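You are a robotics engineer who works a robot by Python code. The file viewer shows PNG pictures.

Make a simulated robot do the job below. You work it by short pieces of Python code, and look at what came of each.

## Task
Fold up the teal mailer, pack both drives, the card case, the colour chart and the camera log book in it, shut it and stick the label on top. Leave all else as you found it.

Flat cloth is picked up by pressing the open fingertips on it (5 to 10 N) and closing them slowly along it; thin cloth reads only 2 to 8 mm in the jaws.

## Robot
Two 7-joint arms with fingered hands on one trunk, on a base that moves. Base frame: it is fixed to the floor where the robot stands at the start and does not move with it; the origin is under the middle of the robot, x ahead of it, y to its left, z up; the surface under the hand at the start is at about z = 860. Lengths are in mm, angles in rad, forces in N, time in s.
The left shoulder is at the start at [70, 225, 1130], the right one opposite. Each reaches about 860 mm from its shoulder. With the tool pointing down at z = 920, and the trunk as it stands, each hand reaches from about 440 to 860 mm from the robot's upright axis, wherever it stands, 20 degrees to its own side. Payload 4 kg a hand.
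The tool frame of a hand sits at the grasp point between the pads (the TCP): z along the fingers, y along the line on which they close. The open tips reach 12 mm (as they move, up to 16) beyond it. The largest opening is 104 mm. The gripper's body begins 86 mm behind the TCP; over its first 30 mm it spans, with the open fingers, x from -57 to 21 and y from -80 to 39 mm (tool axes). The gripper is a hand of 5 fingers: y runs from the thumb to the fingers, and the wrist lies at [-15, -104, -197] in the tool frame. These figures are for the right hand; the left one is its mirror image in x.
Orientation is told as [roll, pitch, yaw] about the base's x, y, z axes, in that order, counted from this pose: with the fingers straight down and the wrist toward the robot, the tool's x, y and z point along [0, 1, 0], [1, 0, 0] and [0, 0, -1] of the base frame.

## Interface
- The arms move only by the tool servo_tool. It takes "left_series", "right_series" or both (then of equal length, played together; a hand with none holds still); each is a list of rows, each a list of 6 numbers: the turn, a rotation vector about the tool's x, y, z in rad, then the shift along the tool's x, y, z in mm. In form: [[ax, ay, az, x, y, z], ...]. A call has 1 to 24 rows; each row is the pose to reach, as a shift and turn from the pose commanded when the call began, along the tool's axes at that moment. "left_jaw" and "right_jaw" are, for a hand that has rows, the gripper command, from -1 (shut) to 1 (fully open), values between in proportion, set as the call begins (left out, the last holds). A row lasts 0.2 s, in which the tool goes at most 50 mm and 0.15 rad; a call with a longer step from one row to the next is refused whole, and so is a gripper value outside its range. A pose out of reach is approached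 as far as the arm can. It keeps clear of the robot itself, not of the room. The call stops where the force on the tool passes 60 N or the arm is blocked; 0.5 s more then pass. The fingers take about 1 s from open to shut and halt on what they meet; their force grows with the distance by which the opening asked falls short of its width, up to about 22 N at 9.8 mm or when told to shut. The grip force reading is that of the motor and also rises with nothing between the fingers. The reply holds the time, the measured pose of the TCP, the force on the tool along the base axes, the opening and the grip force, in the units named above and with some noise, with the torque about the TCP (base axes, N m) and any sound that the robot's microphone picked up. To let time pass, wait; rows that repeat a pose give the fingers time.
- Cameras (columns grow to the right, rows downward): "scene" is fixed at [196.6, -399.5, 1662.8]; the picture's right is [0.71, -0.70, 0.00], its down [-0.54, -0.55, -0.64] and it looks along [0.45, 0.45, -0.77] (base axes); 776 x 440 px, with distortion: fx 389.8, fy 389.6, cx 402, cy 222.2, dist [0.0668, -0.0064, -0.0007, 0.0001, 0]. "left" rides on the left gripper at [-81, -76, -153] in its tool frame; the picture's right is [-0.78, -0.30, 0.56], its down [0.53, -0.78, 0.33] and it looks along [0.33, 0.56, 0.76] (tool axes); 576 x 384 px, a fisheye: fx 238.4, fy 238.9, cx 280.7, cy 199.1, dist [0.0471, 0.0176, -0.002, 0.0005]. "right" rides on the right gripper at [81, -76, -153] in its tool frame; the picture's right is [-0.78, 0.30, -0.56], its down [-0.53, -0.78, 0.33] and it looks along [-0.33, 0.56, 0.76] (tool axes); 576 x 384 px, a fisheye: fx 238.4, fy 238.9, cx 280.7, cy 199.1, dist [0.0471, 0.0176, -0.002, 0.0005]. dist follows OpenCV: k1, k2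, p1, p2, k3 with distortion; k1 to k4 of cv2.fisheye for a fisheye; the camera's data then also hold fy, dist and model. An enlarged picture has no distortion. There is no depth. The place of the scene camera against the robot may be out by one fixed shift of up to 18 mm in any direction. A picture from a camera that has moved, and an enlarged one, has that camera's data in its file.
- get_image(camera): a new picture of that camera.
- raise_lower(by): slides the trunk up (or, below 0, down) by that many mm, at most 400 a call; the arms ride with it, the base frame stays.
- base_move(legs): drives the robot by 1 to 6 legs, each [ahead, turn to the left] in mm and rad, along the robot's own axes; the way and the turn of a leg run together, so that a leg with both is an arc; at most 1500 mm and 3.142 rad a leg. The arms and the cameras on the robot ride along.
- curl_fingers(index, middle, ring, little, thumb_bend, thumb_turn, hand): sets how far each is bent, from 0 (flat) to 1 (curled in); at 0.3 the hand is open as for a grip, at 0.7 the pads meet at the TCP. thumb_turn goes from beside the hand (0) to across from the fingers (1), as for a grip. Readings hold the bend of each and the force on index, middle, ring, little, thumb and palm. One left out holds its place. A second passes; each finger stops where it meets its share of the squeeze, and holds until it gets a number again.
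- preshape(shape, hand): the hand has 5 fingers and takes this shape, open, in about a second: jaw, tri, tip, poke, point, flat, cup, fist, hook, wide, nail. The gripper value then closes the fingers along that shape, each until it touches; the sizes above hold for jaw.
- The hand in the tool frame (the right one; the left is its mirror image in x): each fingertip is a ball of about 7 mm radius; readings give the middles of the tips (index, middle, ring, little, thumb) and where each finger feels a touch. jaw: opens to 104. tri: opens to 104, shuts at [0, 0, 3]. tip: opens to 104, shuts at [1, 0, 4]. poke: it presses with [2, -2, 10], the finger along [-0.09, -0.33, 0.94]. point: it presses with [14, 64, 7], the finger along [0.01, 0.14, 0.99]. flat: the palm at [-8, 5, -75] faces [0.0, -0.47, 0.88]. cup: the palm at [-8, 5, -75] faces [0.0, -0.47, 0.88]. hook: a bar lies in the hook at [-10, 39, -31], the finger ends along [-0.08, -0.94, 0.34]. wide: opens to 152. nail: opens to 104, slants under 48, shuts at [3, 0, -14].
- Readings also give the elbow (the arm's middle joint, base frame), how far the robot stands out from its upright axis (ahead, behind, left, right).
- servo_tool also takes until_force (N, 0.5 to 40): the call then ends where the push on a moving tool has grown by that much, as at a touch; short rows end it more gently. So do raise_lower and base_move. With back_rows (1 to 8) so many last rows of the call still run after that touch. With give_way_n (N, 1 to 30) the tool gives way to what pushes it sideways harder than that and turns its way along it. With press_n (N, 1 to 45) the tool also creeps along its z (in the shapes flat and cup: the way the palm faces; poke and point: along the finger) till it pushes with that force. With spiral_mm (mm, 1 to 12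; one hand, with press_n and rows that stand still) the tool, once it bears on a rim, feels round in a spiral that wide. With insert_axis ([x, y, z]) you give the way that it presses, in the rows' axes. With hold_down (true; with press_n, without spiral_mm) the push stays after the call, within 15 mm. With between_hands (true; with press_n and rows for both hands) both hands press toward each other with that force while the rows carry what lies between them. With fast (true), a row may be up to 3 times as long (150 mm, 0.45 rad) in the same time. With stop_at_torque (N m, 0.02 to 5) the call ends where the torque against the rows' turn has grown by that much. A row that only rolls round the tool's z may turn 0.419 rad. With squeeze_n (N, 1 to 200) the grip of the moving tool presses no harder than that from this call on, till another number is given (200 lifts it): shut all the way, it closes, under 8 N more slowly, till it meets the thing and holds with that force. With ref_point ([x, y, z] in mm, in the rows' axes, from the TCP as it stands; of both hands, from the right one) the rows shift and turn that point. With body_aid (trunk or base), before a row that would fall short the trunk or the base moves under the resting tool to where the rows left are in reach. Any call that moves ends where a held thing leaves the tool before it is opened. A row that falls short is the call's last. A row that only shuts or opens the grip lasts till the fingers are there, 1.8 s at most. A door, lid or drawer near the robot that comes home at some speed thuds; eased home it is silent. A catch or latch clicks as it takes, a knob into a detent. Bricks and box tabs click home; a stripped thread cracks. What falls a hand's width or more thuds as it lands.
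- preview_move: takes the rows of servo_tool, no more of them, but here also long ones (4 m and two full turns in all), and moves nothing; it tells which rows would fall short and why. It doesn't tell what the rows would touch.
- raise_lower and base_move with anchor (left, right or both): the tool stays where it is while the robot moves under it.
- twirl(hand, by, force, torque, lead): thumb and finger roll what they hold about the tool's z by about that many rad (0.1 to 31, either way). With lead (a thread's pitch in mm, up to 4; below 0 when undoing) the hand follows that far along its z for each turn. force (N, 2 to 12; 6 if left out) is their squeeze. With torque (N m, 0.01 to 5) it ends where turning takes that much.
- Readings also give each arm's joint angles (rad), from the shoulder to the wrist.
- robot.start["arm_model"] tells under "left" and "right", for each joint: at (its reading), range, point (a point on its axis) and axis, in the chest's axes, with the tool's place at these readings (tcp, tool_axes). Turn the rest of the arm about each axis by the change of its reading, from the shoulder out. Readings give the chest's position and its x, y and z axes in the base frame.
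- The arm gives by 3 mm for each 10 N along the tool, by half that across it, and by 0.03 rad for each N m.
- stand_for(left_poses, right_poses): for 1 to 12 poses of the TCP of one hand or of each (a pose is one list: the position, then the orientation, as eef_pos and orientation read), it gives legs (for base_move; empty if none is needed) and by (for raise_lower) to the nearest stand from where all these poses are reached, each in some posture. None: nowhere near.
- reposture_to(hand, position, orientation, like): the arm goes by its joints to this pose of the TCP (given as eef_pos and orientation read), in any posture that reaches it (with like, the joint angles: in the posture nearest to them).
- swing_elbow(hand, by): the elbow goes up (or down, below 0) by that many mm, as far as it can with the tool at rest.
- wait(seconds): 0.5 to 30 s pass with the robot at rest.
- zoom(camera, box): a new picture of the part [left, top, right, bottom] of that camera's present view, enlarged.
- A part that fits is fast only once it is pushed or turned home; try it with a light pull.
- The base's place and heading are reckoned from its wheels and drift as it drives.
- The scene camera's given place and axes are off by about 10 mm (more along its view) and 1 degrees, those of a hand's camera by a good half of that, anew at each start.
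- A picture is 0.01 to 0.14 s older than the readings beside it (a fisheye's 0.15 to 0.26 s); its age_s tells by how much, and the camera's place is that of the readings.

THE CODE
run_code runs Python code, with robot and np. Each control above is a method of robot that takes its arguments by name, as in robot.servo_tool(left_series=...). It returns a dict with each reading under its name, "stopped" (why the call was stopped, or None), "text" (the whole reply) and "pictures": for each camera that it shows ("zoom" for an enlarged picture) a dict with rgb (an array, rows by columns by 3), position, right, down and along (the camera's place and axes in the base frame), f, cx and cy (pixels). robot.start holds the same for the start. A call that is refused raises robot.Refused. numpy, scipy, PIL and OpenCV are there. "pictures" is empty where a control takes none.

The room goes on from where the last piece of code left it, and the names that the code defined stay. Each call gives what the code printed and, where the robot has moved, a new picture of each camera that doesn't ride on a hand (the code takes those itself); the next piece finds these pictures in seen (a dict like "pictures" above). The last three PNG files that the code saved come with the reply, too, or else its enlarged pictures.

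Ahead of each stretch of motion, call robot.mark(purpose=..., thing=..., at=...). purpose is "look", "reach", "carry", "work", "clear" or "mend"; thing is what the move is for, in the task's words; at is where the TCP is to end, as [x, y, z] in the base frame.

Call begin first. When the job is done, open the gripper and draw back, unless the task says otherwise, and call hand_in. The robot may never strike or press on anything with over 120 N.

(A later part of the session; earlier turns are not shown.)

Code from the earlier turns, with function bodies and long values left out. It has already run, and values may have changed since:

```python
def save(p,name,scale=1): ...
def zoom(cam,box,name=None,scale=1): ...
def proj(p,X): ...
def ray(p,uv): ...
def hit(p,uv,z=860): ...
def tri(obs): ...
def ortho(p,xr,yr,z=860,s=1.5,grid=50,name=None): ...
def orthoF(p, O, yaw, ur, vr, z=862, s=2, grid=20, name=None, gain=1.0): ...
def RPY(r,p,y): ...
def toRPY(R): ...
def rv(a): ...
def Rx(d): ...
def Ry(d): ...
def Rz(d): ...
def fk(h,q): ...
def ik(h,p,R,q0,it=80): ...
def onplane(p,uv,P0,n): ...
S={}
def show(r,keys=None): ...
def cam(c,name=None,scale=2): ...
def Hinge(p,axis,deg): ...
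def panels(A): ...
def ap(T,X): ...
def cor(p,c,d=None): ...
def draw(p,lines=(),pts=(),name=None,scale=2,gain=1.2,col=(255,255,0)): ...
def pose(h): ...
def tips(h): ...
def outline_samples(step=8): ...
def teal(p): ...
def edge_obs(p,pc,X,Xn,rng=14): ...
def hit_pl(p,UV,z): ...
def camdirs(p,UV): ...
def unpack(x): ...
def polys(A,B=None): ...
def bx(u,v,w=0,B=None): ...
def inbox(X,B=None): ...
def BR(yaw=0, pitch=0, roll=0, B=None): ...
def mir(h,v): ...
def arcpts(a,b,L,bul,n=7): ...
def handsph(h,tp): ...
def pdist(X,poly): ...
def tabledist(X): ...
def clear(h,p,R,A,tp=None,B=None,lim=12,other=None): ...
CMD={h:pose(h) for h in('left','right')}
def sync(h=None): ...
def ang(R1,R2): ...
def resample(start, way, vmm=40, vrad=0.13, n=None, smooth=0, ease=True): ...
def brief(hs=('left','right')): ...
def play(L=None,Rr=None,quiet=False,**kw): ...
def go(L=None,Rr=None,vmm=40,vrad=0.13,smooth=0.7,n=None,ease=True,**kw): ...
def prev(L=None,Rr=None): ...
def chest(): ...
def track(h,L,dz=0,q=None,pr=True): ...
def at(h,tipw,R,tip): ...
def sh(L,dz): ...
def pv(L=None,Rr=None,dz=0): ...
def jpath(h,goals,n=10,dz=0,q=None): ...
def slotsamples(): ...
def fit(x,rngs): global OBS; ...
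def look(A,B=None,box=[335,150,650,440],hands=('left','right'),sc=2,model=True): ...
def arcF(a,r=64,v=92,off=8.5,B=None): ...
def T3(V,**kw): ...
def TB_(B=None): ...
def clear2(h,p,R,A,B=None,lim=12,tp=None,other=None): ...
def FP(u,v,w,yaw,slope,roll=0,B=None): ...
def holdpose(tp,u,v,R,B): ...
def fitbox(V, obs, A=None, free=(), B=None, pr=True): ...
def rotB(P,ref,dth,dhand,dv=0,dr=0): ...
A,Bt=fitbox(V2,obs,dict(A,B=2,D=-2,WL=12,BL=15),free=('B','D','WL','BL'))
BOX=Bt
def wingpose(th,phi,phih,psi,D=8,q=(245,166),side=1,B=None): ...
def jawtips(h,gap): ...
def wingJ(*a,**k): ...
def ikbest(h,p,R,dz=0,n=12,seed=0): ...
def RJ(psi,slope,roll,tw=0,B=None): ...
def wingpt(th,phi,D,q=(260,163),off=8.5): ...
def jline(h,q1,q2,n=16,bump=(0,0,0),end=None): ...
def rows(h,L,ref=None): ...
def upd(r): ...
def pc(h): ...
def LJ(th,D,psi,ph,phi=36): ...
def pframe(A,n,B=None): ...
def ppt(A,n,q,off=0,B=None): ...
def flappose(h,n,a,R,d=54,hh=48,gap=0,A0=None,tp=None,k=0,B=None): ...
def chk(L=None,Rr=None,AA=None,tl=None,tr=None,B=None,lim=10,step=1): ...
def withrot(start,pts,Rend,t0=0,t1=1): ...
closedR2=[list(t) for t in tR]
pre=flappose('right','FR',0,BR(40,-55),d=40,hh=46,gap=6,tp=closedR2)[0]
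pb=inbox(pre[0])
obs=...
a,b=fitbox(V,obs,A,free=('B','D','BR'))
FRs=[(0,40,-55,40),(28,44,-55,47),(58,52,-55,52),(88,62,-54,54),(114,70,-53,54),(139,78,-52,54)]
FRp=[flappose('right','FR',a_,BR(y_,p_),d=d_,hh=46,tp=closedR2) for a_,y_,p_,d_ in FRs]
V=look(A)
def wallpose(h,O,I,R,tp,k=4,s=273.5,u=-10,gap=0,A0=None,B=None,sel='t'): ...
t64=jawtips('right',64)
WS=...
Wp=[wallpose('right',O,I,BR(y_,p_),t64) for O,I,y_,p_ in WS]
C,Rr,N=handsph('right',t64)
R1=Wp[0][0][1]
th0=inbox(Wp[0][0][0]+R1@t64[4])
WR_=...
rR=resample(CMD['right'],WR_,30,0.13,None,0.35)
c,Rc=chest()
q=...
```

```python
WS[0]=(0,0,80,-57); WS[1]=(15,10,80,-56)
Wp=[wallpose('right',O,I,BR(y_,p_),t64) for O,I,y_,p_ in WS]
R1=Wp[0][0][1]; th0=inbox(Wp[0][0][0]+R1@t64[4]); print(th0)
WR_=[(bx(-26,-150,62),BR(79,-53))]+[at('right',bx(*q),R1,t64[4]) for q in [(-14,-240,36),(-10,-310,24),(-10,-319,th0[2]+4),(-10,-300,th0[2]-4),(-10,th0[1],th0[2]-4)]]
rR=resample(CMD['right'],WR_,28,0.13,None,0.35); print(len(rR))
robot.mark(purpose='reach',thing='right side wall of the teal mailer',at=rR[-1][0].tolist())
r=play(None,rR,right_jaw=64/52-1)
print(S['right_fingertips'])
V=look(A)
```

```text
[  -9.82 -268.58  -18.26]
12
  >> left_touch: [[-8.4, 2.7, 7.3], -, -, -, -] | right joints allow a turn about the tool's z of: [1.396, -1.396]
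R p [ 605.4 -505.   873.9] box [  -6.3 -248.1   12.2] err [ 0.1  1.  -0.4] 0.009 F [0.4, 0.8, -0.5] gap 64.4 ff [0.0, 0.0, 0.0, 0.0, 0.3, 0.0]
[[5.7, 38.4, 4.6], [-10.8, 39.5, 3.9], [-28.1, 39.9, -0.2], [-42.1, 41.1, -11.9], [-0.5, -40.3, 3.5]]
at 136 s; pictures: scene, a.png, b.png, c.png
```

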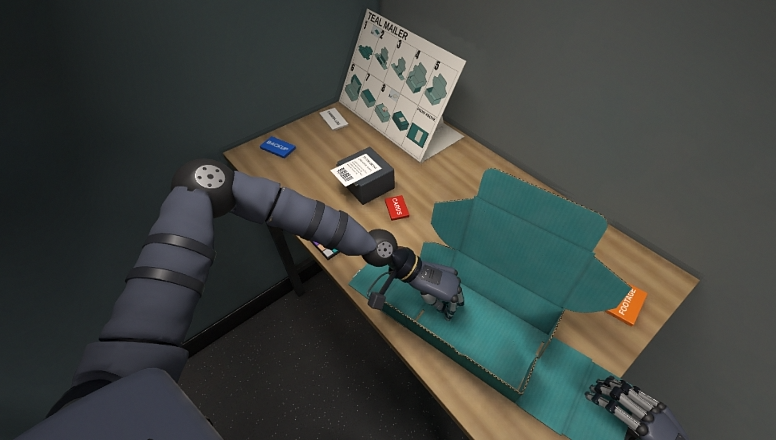

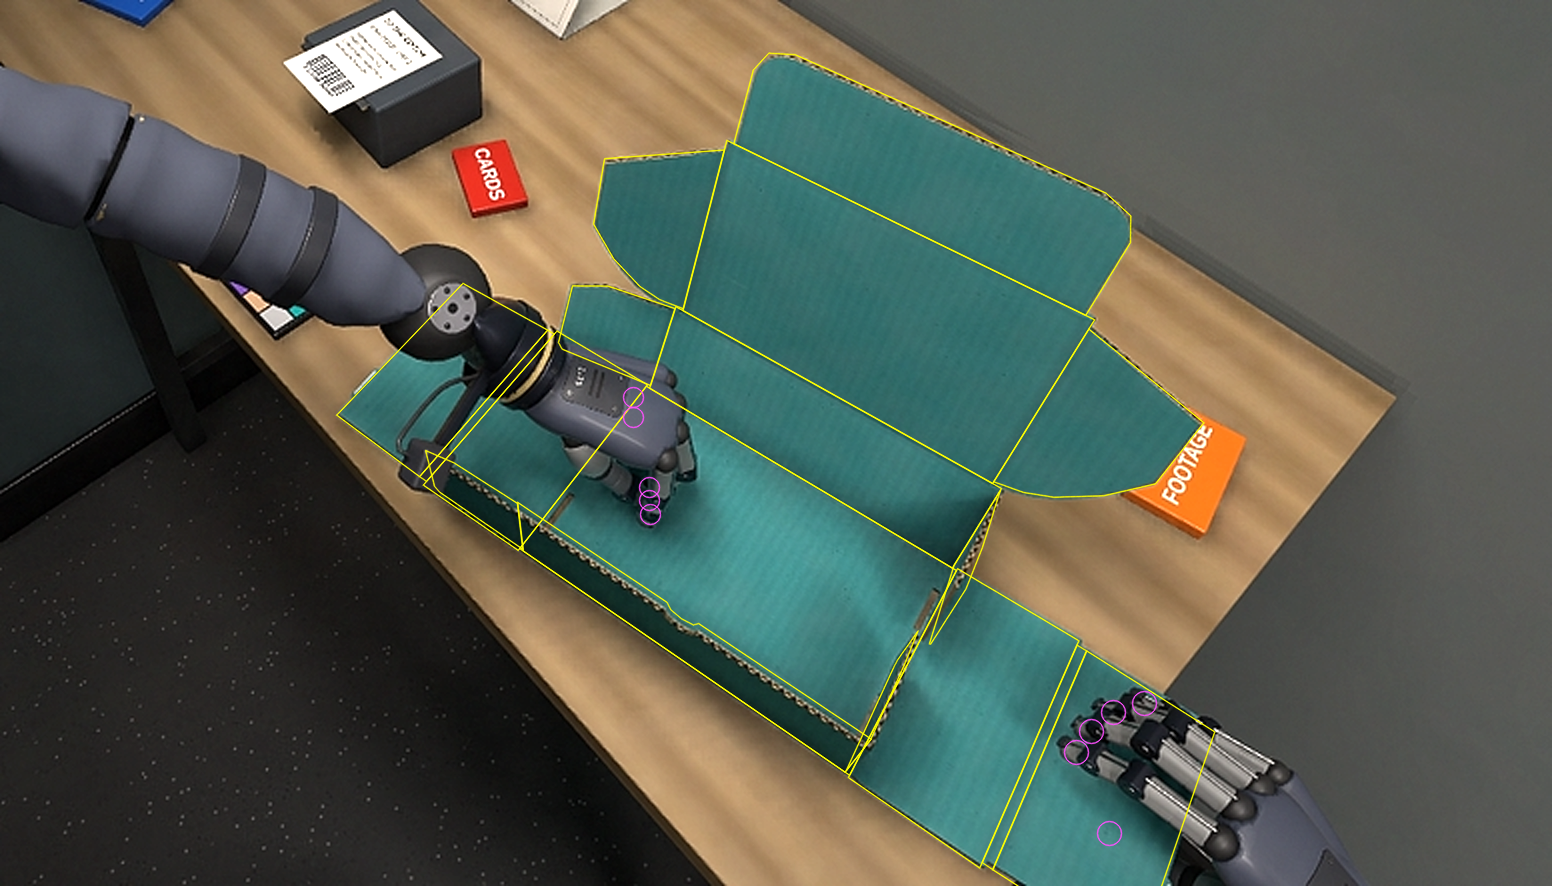

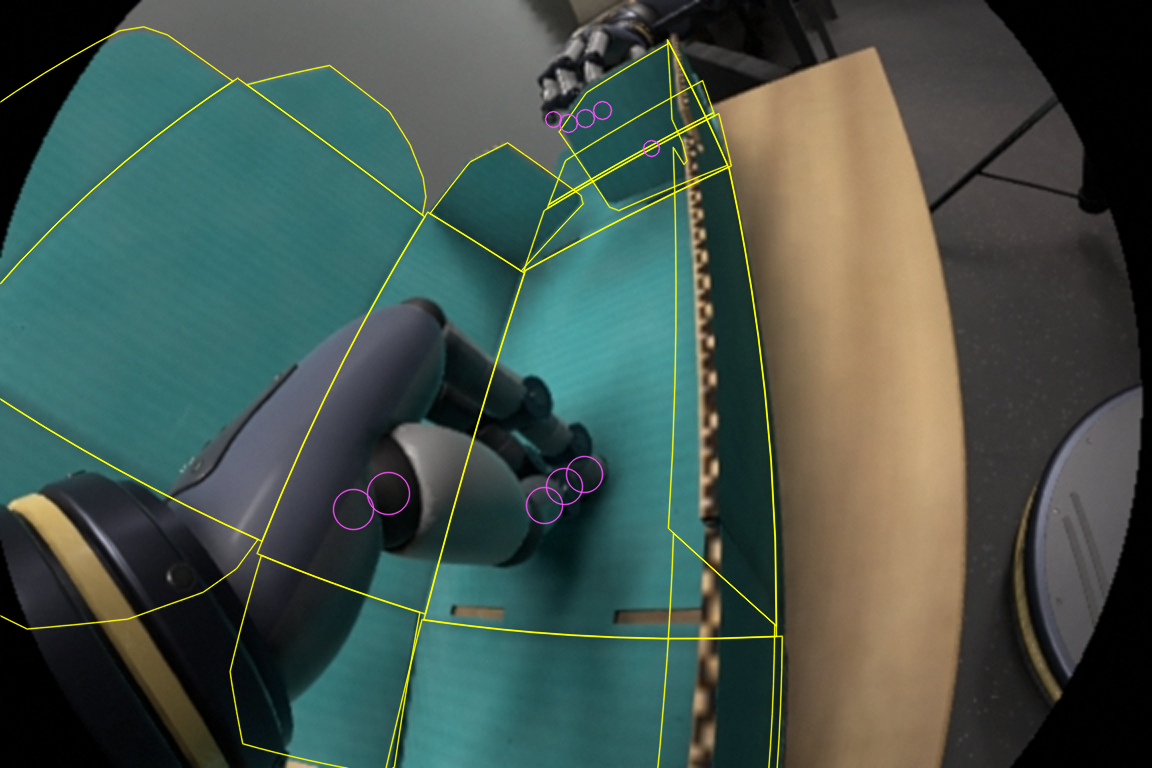

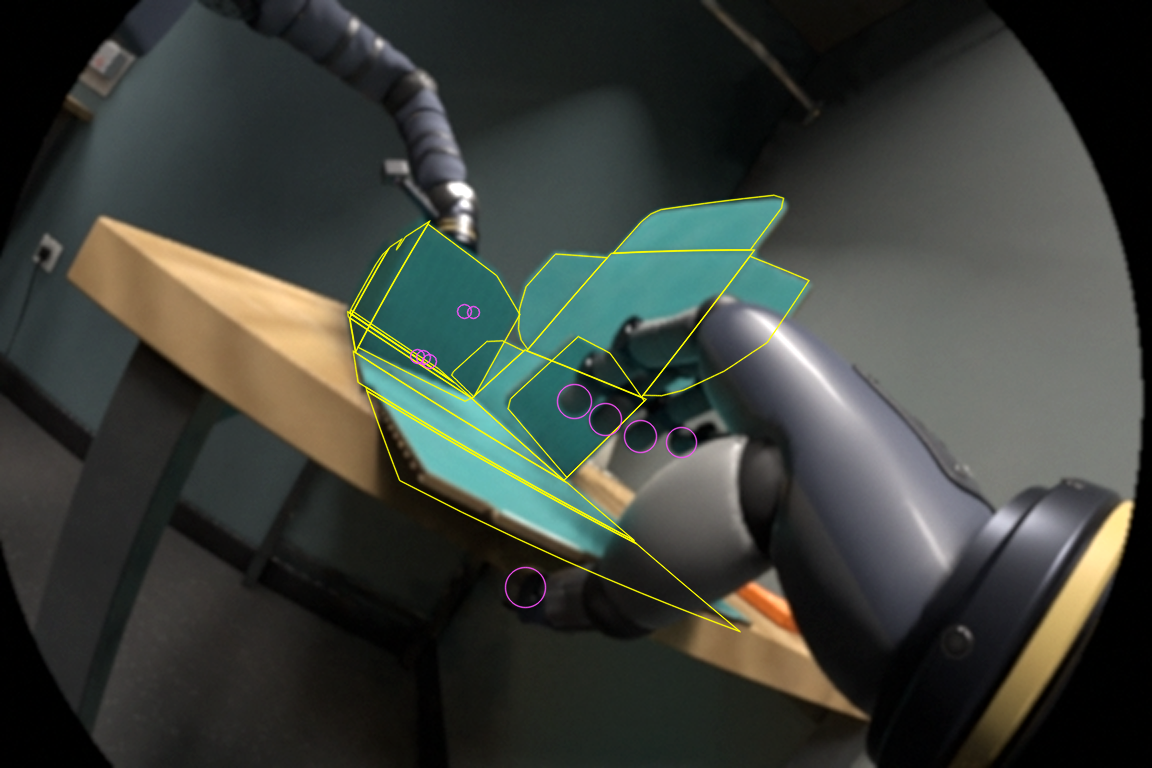

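```python
A.update(F=80,FR=91)
t64=[list(t) for t in S['right_fingertips']]
Wp=[wallpose('right',O,I,BR(y_,p_),t64) for O,I,y_,p_ in WS]
rR=resample(CMD['right'],[w[0] for w in Wp[1:5]],vmm=22,vrad=0.1,smooth=0.5); print(len(rR))
robot.mark(purpose='work',thing='right side wall of the teal mailer',at=rR[-1][0].tolist())
r=play(None,rR); brief(['left'])
A.update(OR=90,IR=12)
V=look(A)
```

```text
13
  >> left_touch: [[-8.3, 2.9, 7.4], -, -, -, -] | right_touch: [-, -, -, -, [0.8, -36.4, 9.8]] | right joints allow a turn about the tool's z of: [3.491, -2.269]
R p [ 582.  -350.5 1036.6] box [ -6.2 -91.8 174.9] err [ 0.1  1.1 -0.1] 0.006 F [-0.6, -2.2, -0.2] gap 63.3 ff [0.0, 0.0, 0.0, 0.0, 1.1, 0.0]
L p [ 560.1 -190.7  873.2] box [-3.8 69.5 11.5] err [ 3.5  0.5 10.2] 0.016 F [-1.3, 0.9, 17.7] gap 0.0 ff [24.9, 0.0, 0.0, 0.0, 0.1, 0.1]
at 139 s; pictures: scene, a.png, b.png, c.png
```

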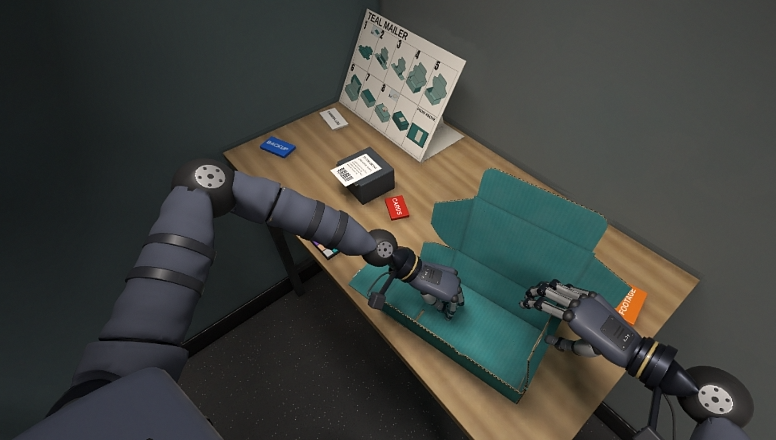

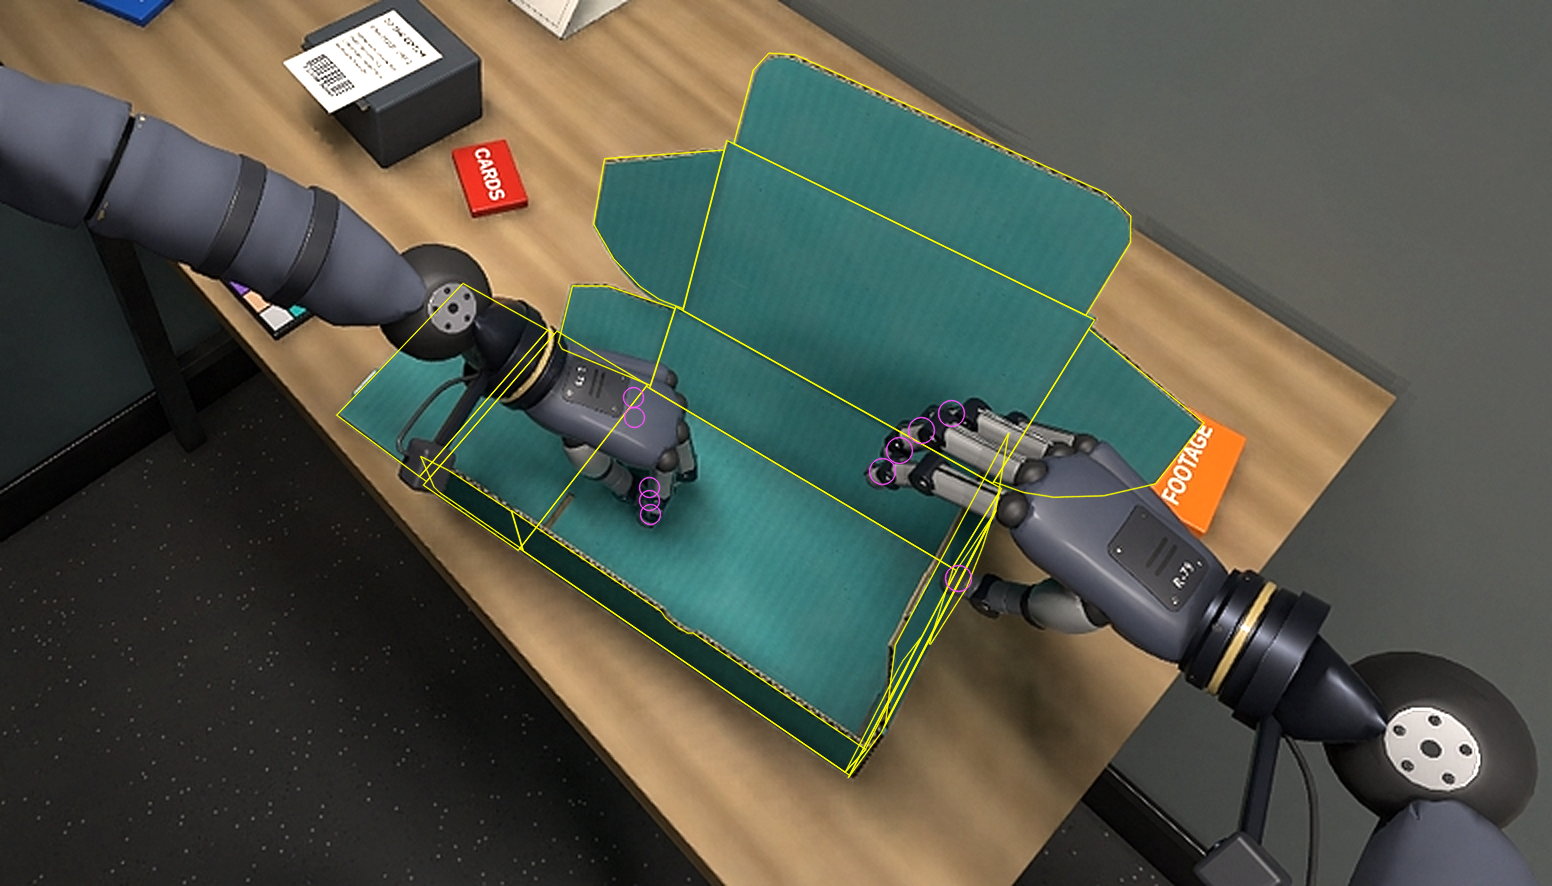

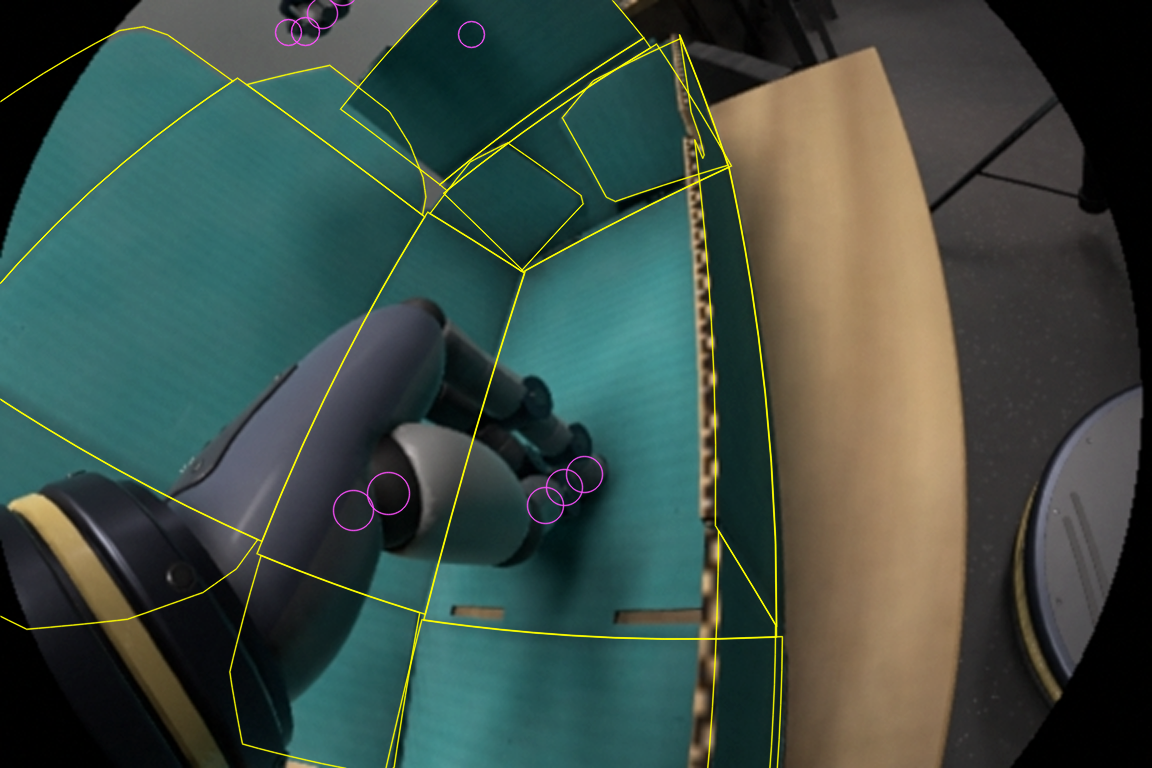

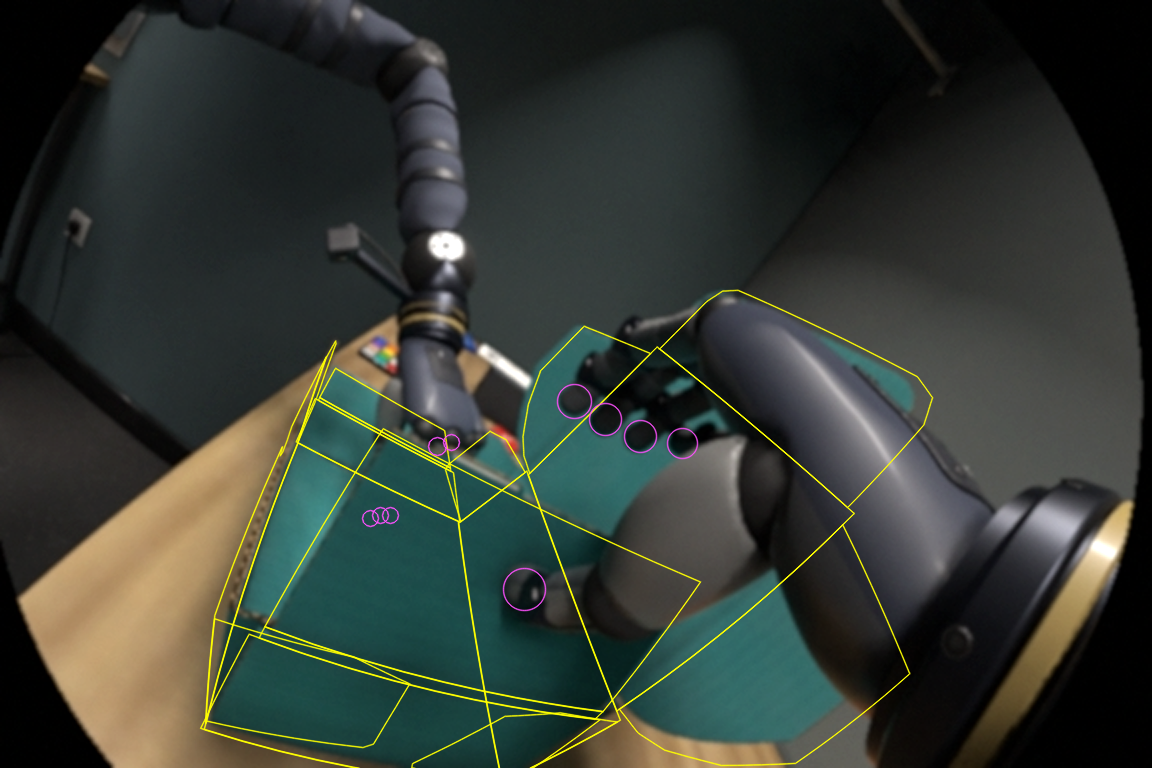

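```python
A.update(F=81)
WS2=[(90,45,83,-34),(91,80,84,-27),(91,118,85,-20)]
Wp=[wallpose('right',O,I,BR(y_,p_),t64) for O,I,y_,p_ in WS2]
rR=resample(CMD['right'],[w[0] for w in Wp],vmm=16,vrad=0.1,smooth=0.5); print(len(rR))
robot.mark(purpose='work',thing='right inner wall of the teal mailer',at=rR[-1][0].tolist())
r=play(None,rR); brief(['left'])
A.update(OR=91,IR=118)
V=look(A)
```

```text
9
  >> right_touch: [-, -, -, -, [3.7, -40.3, 10.8]] | right joints allow a turn about the tool's z of: [3.316, -2.443]
R p [ 571.8 -292.2  967.1] box [ -7.5 -32.6 105.4] err [ 0.4 -4.9 20.6] 0.032 F [0.3, -8.7, 38.1] gap 60.3 ff [0.0, 0.1, 0.1, 0.1, 36.1, 0.0]
L p [ 557.  -191.4  873.9] box [-7.  69.2 12.2] err [ 0.4 -0.2 10.9] 0.02 F [4.0, 2.3, 14.8] gap 0.0 ff [0.1, 0.0, 0.1, 0.0, 0.1, 0.0]
at 141 s; pictures: scene, a.png, b.png, c.png
```

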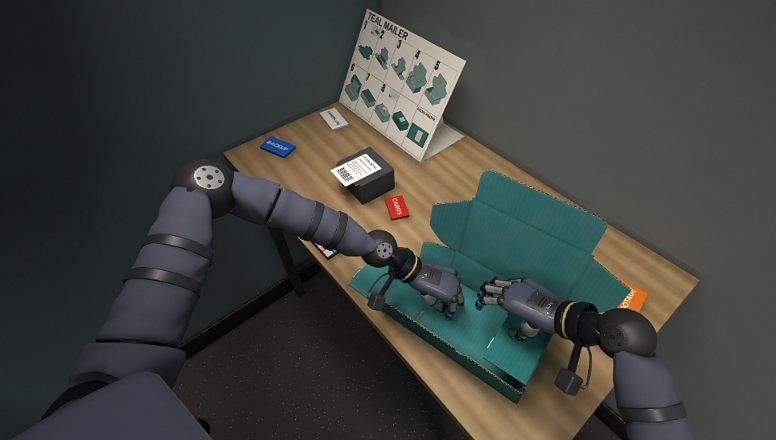

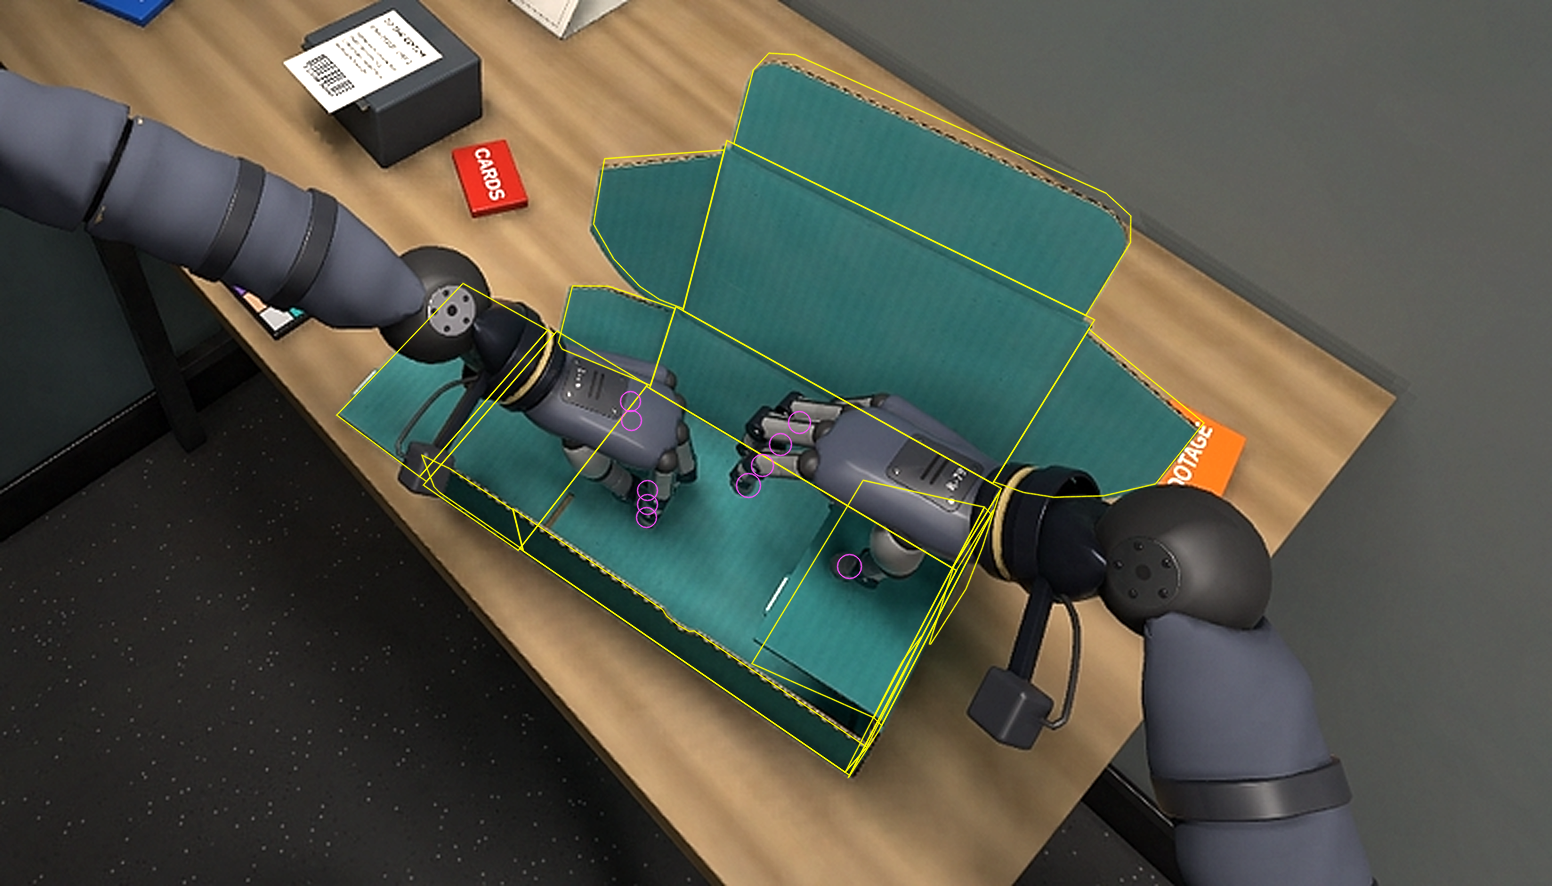

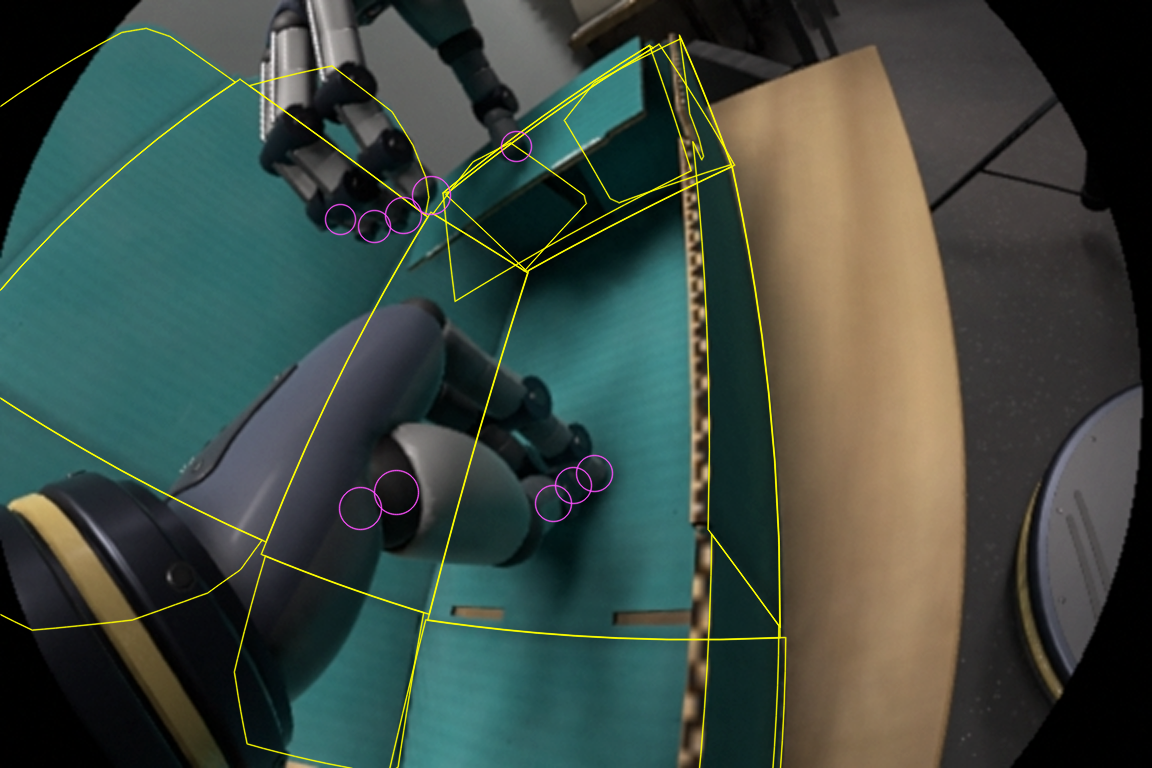

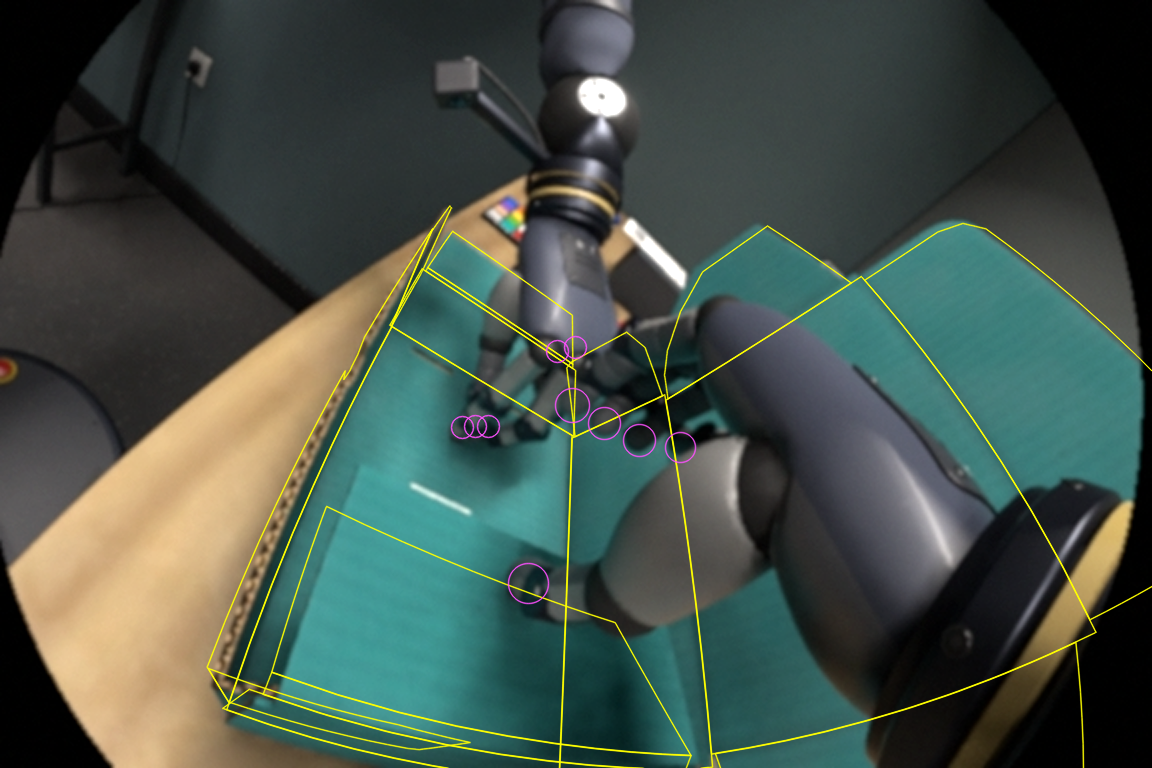

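```python
z1=cor(zoom('left',[190,5,370,155]),'left'); draw(z1,[],[],'a.png',2,gain=2.5)
z2=cor(zoom('scene',[470,290,590,410]),'scene'); draw(z2,[],[],'b.png',2,gain=1.8)
z3=cor(zoom('right',[90,200,400,384]),'right'); draw(z3,[],[],'c.png',2,gain=1.5)
```

```text
at 141 s; pictures: a.png, b.png, c.png
```

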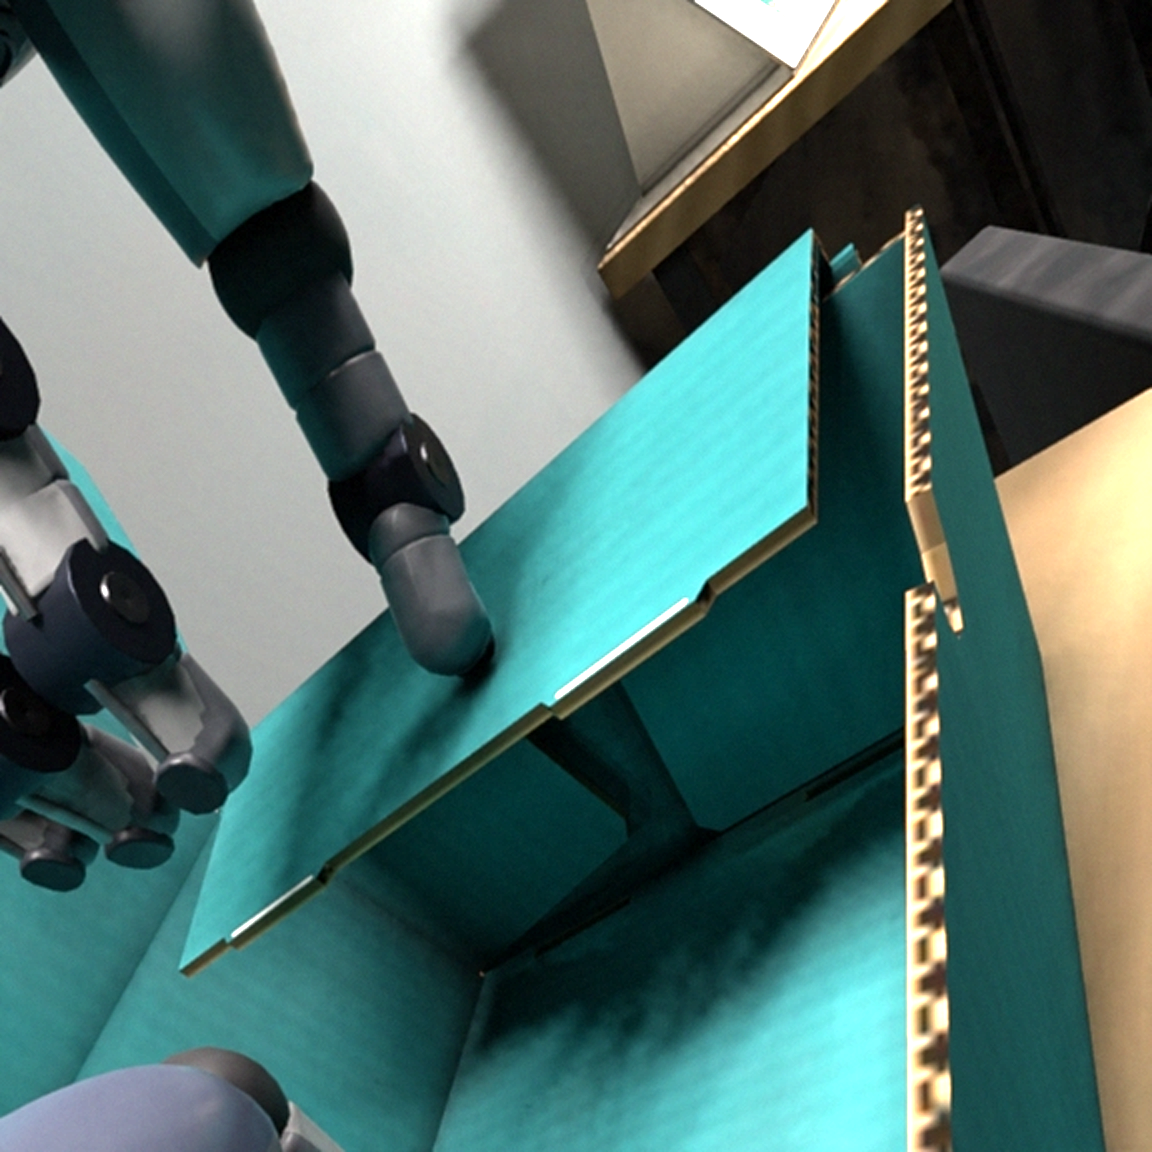

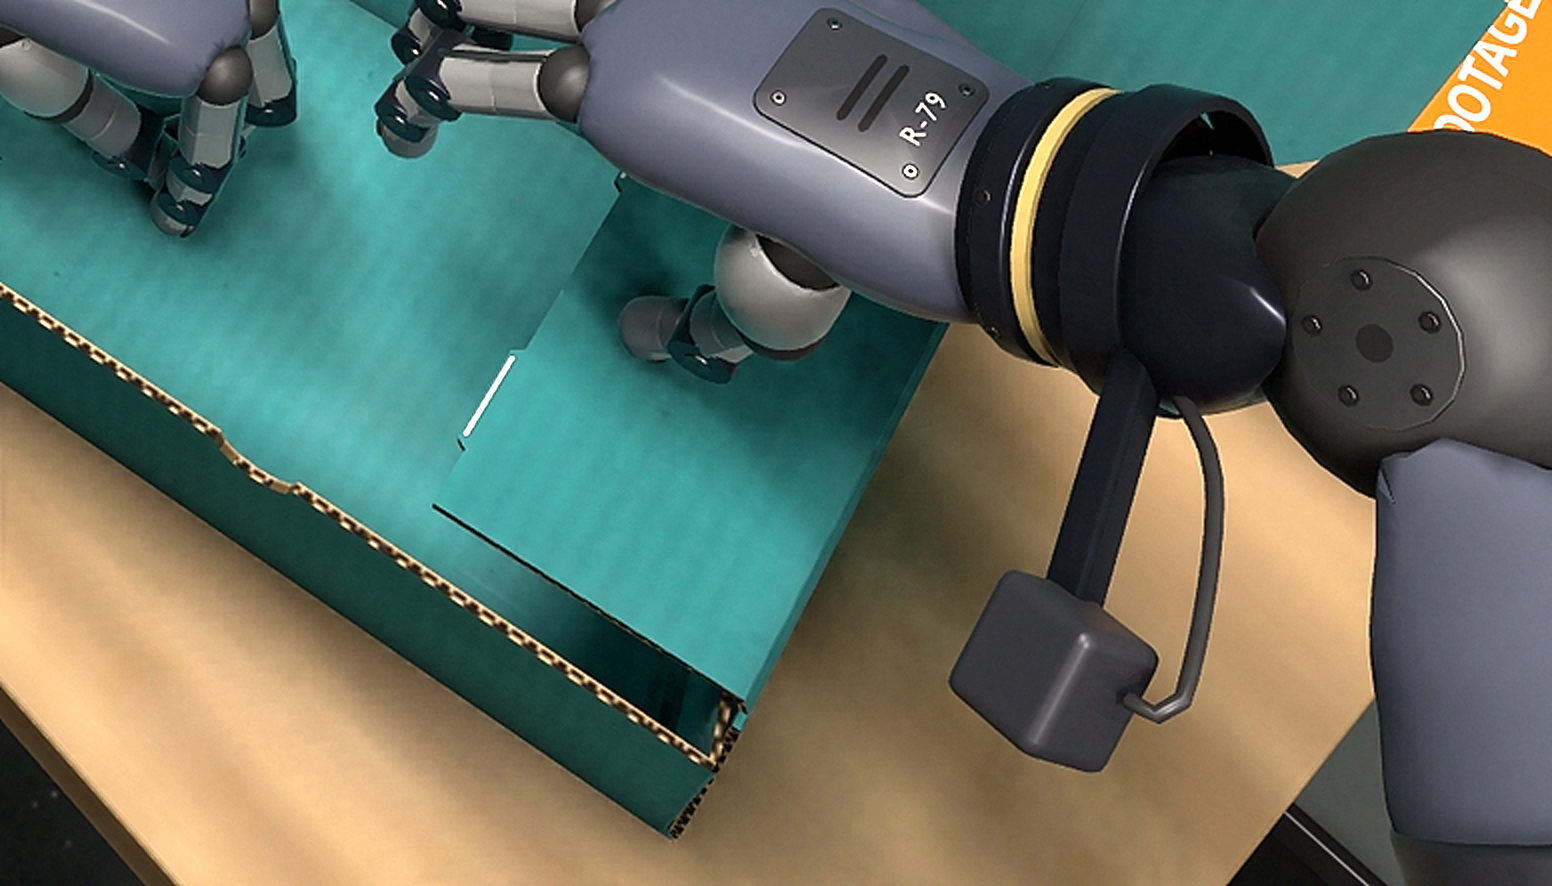

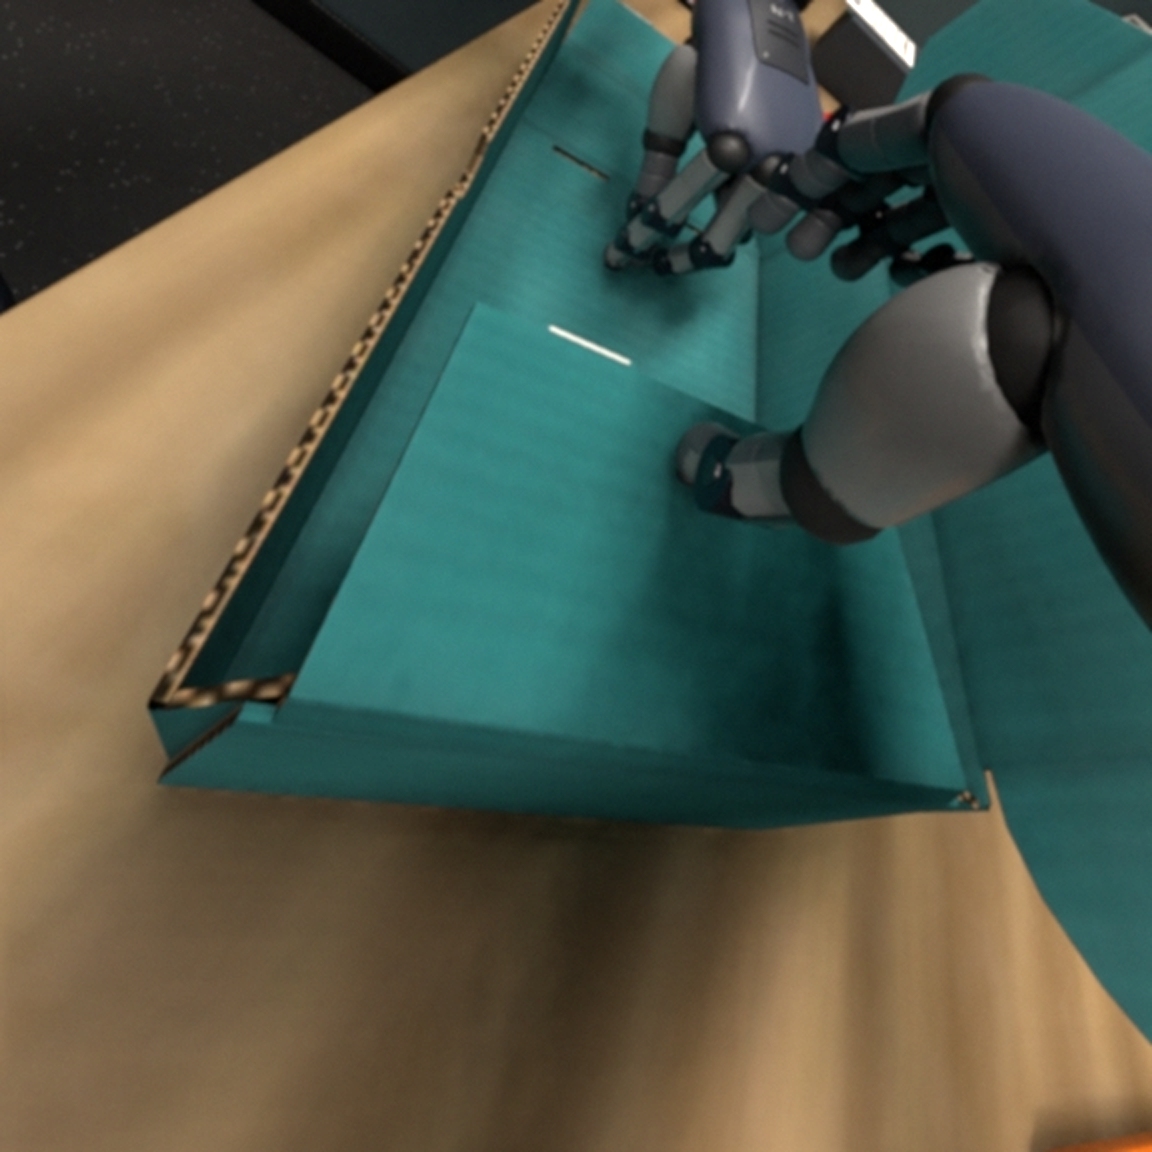

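```python
V.update(z1=z1,z2=z2,z3=z3)
def ib3(**kw):
    X,e=T3(V,**kw); return inbox(X).round(1),e
print('inner free front',ib3(z1=(808,512),z2=(435,506),z3=(478,303)))
print('inner hinge front',ib3(z1=(812,230),z2=(738,700),z3=(290,698)))
print('F top right',ib3(z1=(915,208),z2=(715,766),z3=(155,705)))
print('outer top front',ib3(z1=(853,245),z2=(745,722),z3=(243,712)))
print('B top right',ib3(z1=(218,812),z3=(985,808)))
print('tab front end',ib3(z1=(687,600),z2=(466,433),z3=(551,328)),'tab back end',ib3(z1=(556,696),z2=(512,357),z3=(628,362)))
print('thumb',inbox(tips('right')[4]), S['right_wrist_torque'])
obs=[('z1',(628,826),'BR',(88,-199)),('z1',(700,828),'FR',(-88,-199)),('z1',(218,812),'B',(168,-123)),('z3',(985,808),'B',(168,-123)),('z1',(915,208),'F',(-168,-123)),('z3',(155,705),'F',(-168,-123)),('z1',(483,972),'base',(83,-123)),('z2',(672,833),'base',(-83,-126)),('z1',(808,512),'IR',(-74,-300.5)),('z1',(181,968),'IR',(74,-300.5)),('z3',(243,712),'OR',(-84.7,-211)),('scene',(337,413),'IL',(-78,300.5))]
a,b=fitbox(V,obs,A,free=('B','F','BR','FR','OR','IR'))
```

```text
inner free front (array([-75. , -42.3,  79.5]), array([0.9, 1.8, 1.1]))
inner hinge front (array([ -77.9, -121.5,   90.9]), array([1.3, 2.8, 1.9]))
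F top right (array([ -92.1, -123.7,   83. ]), array([0.8, 1.9, 1.4]))
outer top front (array([ -81.2, -124.2,   85.4]), array([0.2, 0.6, 0.6]))
B top right (array([ 104.4, -121.9,   80.8]), array([2.8, 2.8]))
tab front end (array([-55.3, -40.1,  80.2]), array([0.9, 1.5, 1.1])) tab back end (array([-30.8, -39.7,  80.2]), array([1.5, 1.5, 1. ]))
thumb [ -9.84 -66.39  92.38] [-1.55, -0.02, 0.0]
{'x': 576.2, 'y': -260.6, 'yaw': 8.8, 'z': 861.7} {'F': 81.7, 'B': 75.4, 'D': 8.0, 'WL': 26.0, 'BL': 12.0, 'BR': 96.6, 'FR': 101.2, 'OR': 90.6, 'IR': 93.8} [0.2 3.4 3.  2.8 1.3 1.7 4.5 0.8 4.2 0.7 1.2 2.5]
at 141 s; pictures: none, as the robot has not moved
```

```python
BOX.update(x=575.3,y=-259.6,yaw=8.7); A.update(F=82,B=75.4,D=9,BR=97,FR=100,OR=90.5,IR=95)
def sidepinch(a,psi,lag=0,d=55,hh=45,Bang=None,n='BL',ref_=(0,0,2),back=0,A0=None):
    AA=dict(A0 or A); AA[n]=a
    if Bang is not None: AA['B']=Bang
    X,M=ppt(AA,n,(83+hh,123+d)); A2=dict(AA); A2[n]=a-lag; _,M=ppt(A2,n,(83+hh,123+d))
    up=M[:,0]; ed=M[:,1]; y=-M[:,2]; z=-ed*np.cos(np.radians(psi))-up*np.sin(np.radians(psi))
    R=np.array([np.cross(y,z),y,z]).T
    p,_=at('left',X,R,ref_); return (p-R[:,2]*back,R),AA
t45=[[-9,29,4],[9,29,4],[25,-4,-62],[36,-5,-68],[0,-30,3]]
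tc=[[-9,8,4],[9,8,4],[25,-4,-62],[36,-5,-68],[0,-8,2]]
seq=[(12,36,0,None,40,t45),(12,36,0,None,0,t45),(12,36,0,None,0,tc),(40,42,5,None,0,tc),(65,48,10,None,0,tc),(90,52,14,None,0,tc),(90,66,14,92,0,tc),(135,66,35,88,0,tc)]
PP=[]
for a_,psi,lag,Bn,bk,tp in seq:
    P,AA=sidepinch(a_,psi,lag,Bang=Bn,back=bk); PP.append(P)
    print(a_,inbox(P[0]).round(),clear2('left',*P,AA,tp=tp,other=pose('right'),lim=18))
print(np.round(S['left_joint angles'],2)); track('left',PP)
print(ikbest('left',*PP[0])); print(ikbest('left',*PP[5])); print(ang(CMD['left'][1],PP[0][1]))
```

```text
12 [ 81. 207.  71.] {}
12 [ 82. 175.  47.] {}
12 [ 82. 175.  47.] {'BL': ('tT', 0)}
40 [ 59. 163.  53.] {'BL': ('iT', -1)}
65 [ 45. 144.  57.] {'BL': ('iT', -2)}
90 [ 40. 121.  58.] {'BL': ('iT', -2)}
90 [ 25. 121.  44.] {'D': ('cam', 13), 'T': ('cam', 13), 'BL': ('iT', -2), 'hand': ('cam', 'm2', 31)}
135 [44. 82. 47.] {'D': ('cam', -17), 'T': ('cam', -12), 'BL': ('iT', -7), 'hand': ('wrist', 'palm', -37)}
[ 1.84  0.55 -2.26  1.72 -0.45  0.18  2.09]
  q [ 2.11  0.65 -2.53  1.62  0.37  0.16  2.93] e 66 0.12 margin 0.04 elbow [ 311.  414. 1257.] wrist [ 536.  274. 1096.]
  q [ 2.03  0.58 -2.53  1.61  0.84  0.09  2.49] e 45 0.08 margin 0.04 elbow [ 330.  396. 1243.] wrist [ 535.  249. 1061.]
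  q [ 2.03  0.58 -2.53  1.61  0.84  0.09  2.49] e 45 0.08 margin 0.04 elbow [ 330.  396. 1243.] wrist [ 535.  249. 1061.]
  q [ 1.07  0.74 -1.12  1.88  0.72 -1.23  1.96] e 0 0.00 margin 0.63 elbow [ 298.  435. 1018.] wrist [ 473.  184. 1073.]
  q [ 1.04  0.47 -1.04  1.87  0.47 -1.79  2.14] e 0 0.00 margin 0.22 elbow [335. 359. 988.] wrist [ 458.   93. 1093.]
  q [ 1.39  0.29 -1.46  1.66  0.77 -1.97  2.64] e 2 0.01 margin 0.04 elbow [ 387.  301. 1078.] wrist [ 474.    4. 1098.]
  q [ 1.42  0.29 -1.57  1.72  0.76 -1.97  2.74] e 3 0.01 margin 0.04 elbow [ 388.  299. 1084.] wrist [ 449.   -5. 1073.]
  q [ 1.58 -0.03 -1.75  1.21  1.18 -1.97  2.96] e 6 0.05 margin 0.04 elbow [ 399.  195. 1133.] wrist [ 519.  -87. 1083.]
[(0, 0.88, [0.77, 0.66, -0.54, 1.61, 1.16, -1.13, 1.07]), (0, 0.91, [1.15, 0.9, -1.18, 1.61, -1.71, 0.76, -1.95]), (103, 0.04, [2.11, 0.65, -2.53, 1.62, 0.37, 0.16, 2.93])]
[(0, 0.42, [1.84, 0.22, -2.01, 1.66, -1.91, 1.58, -0.25]), (1, 0.04, [0.62, -0.35, -0.37, 1.66, -0.78, -1.97, 1.48]), (579, 0.04, [0.78, -0.36, 0.18, 1.71, 1.9, 1.89, 2.96])]
1.678724008441541
at 141 s; pictures: none, as the robot has not moved
```

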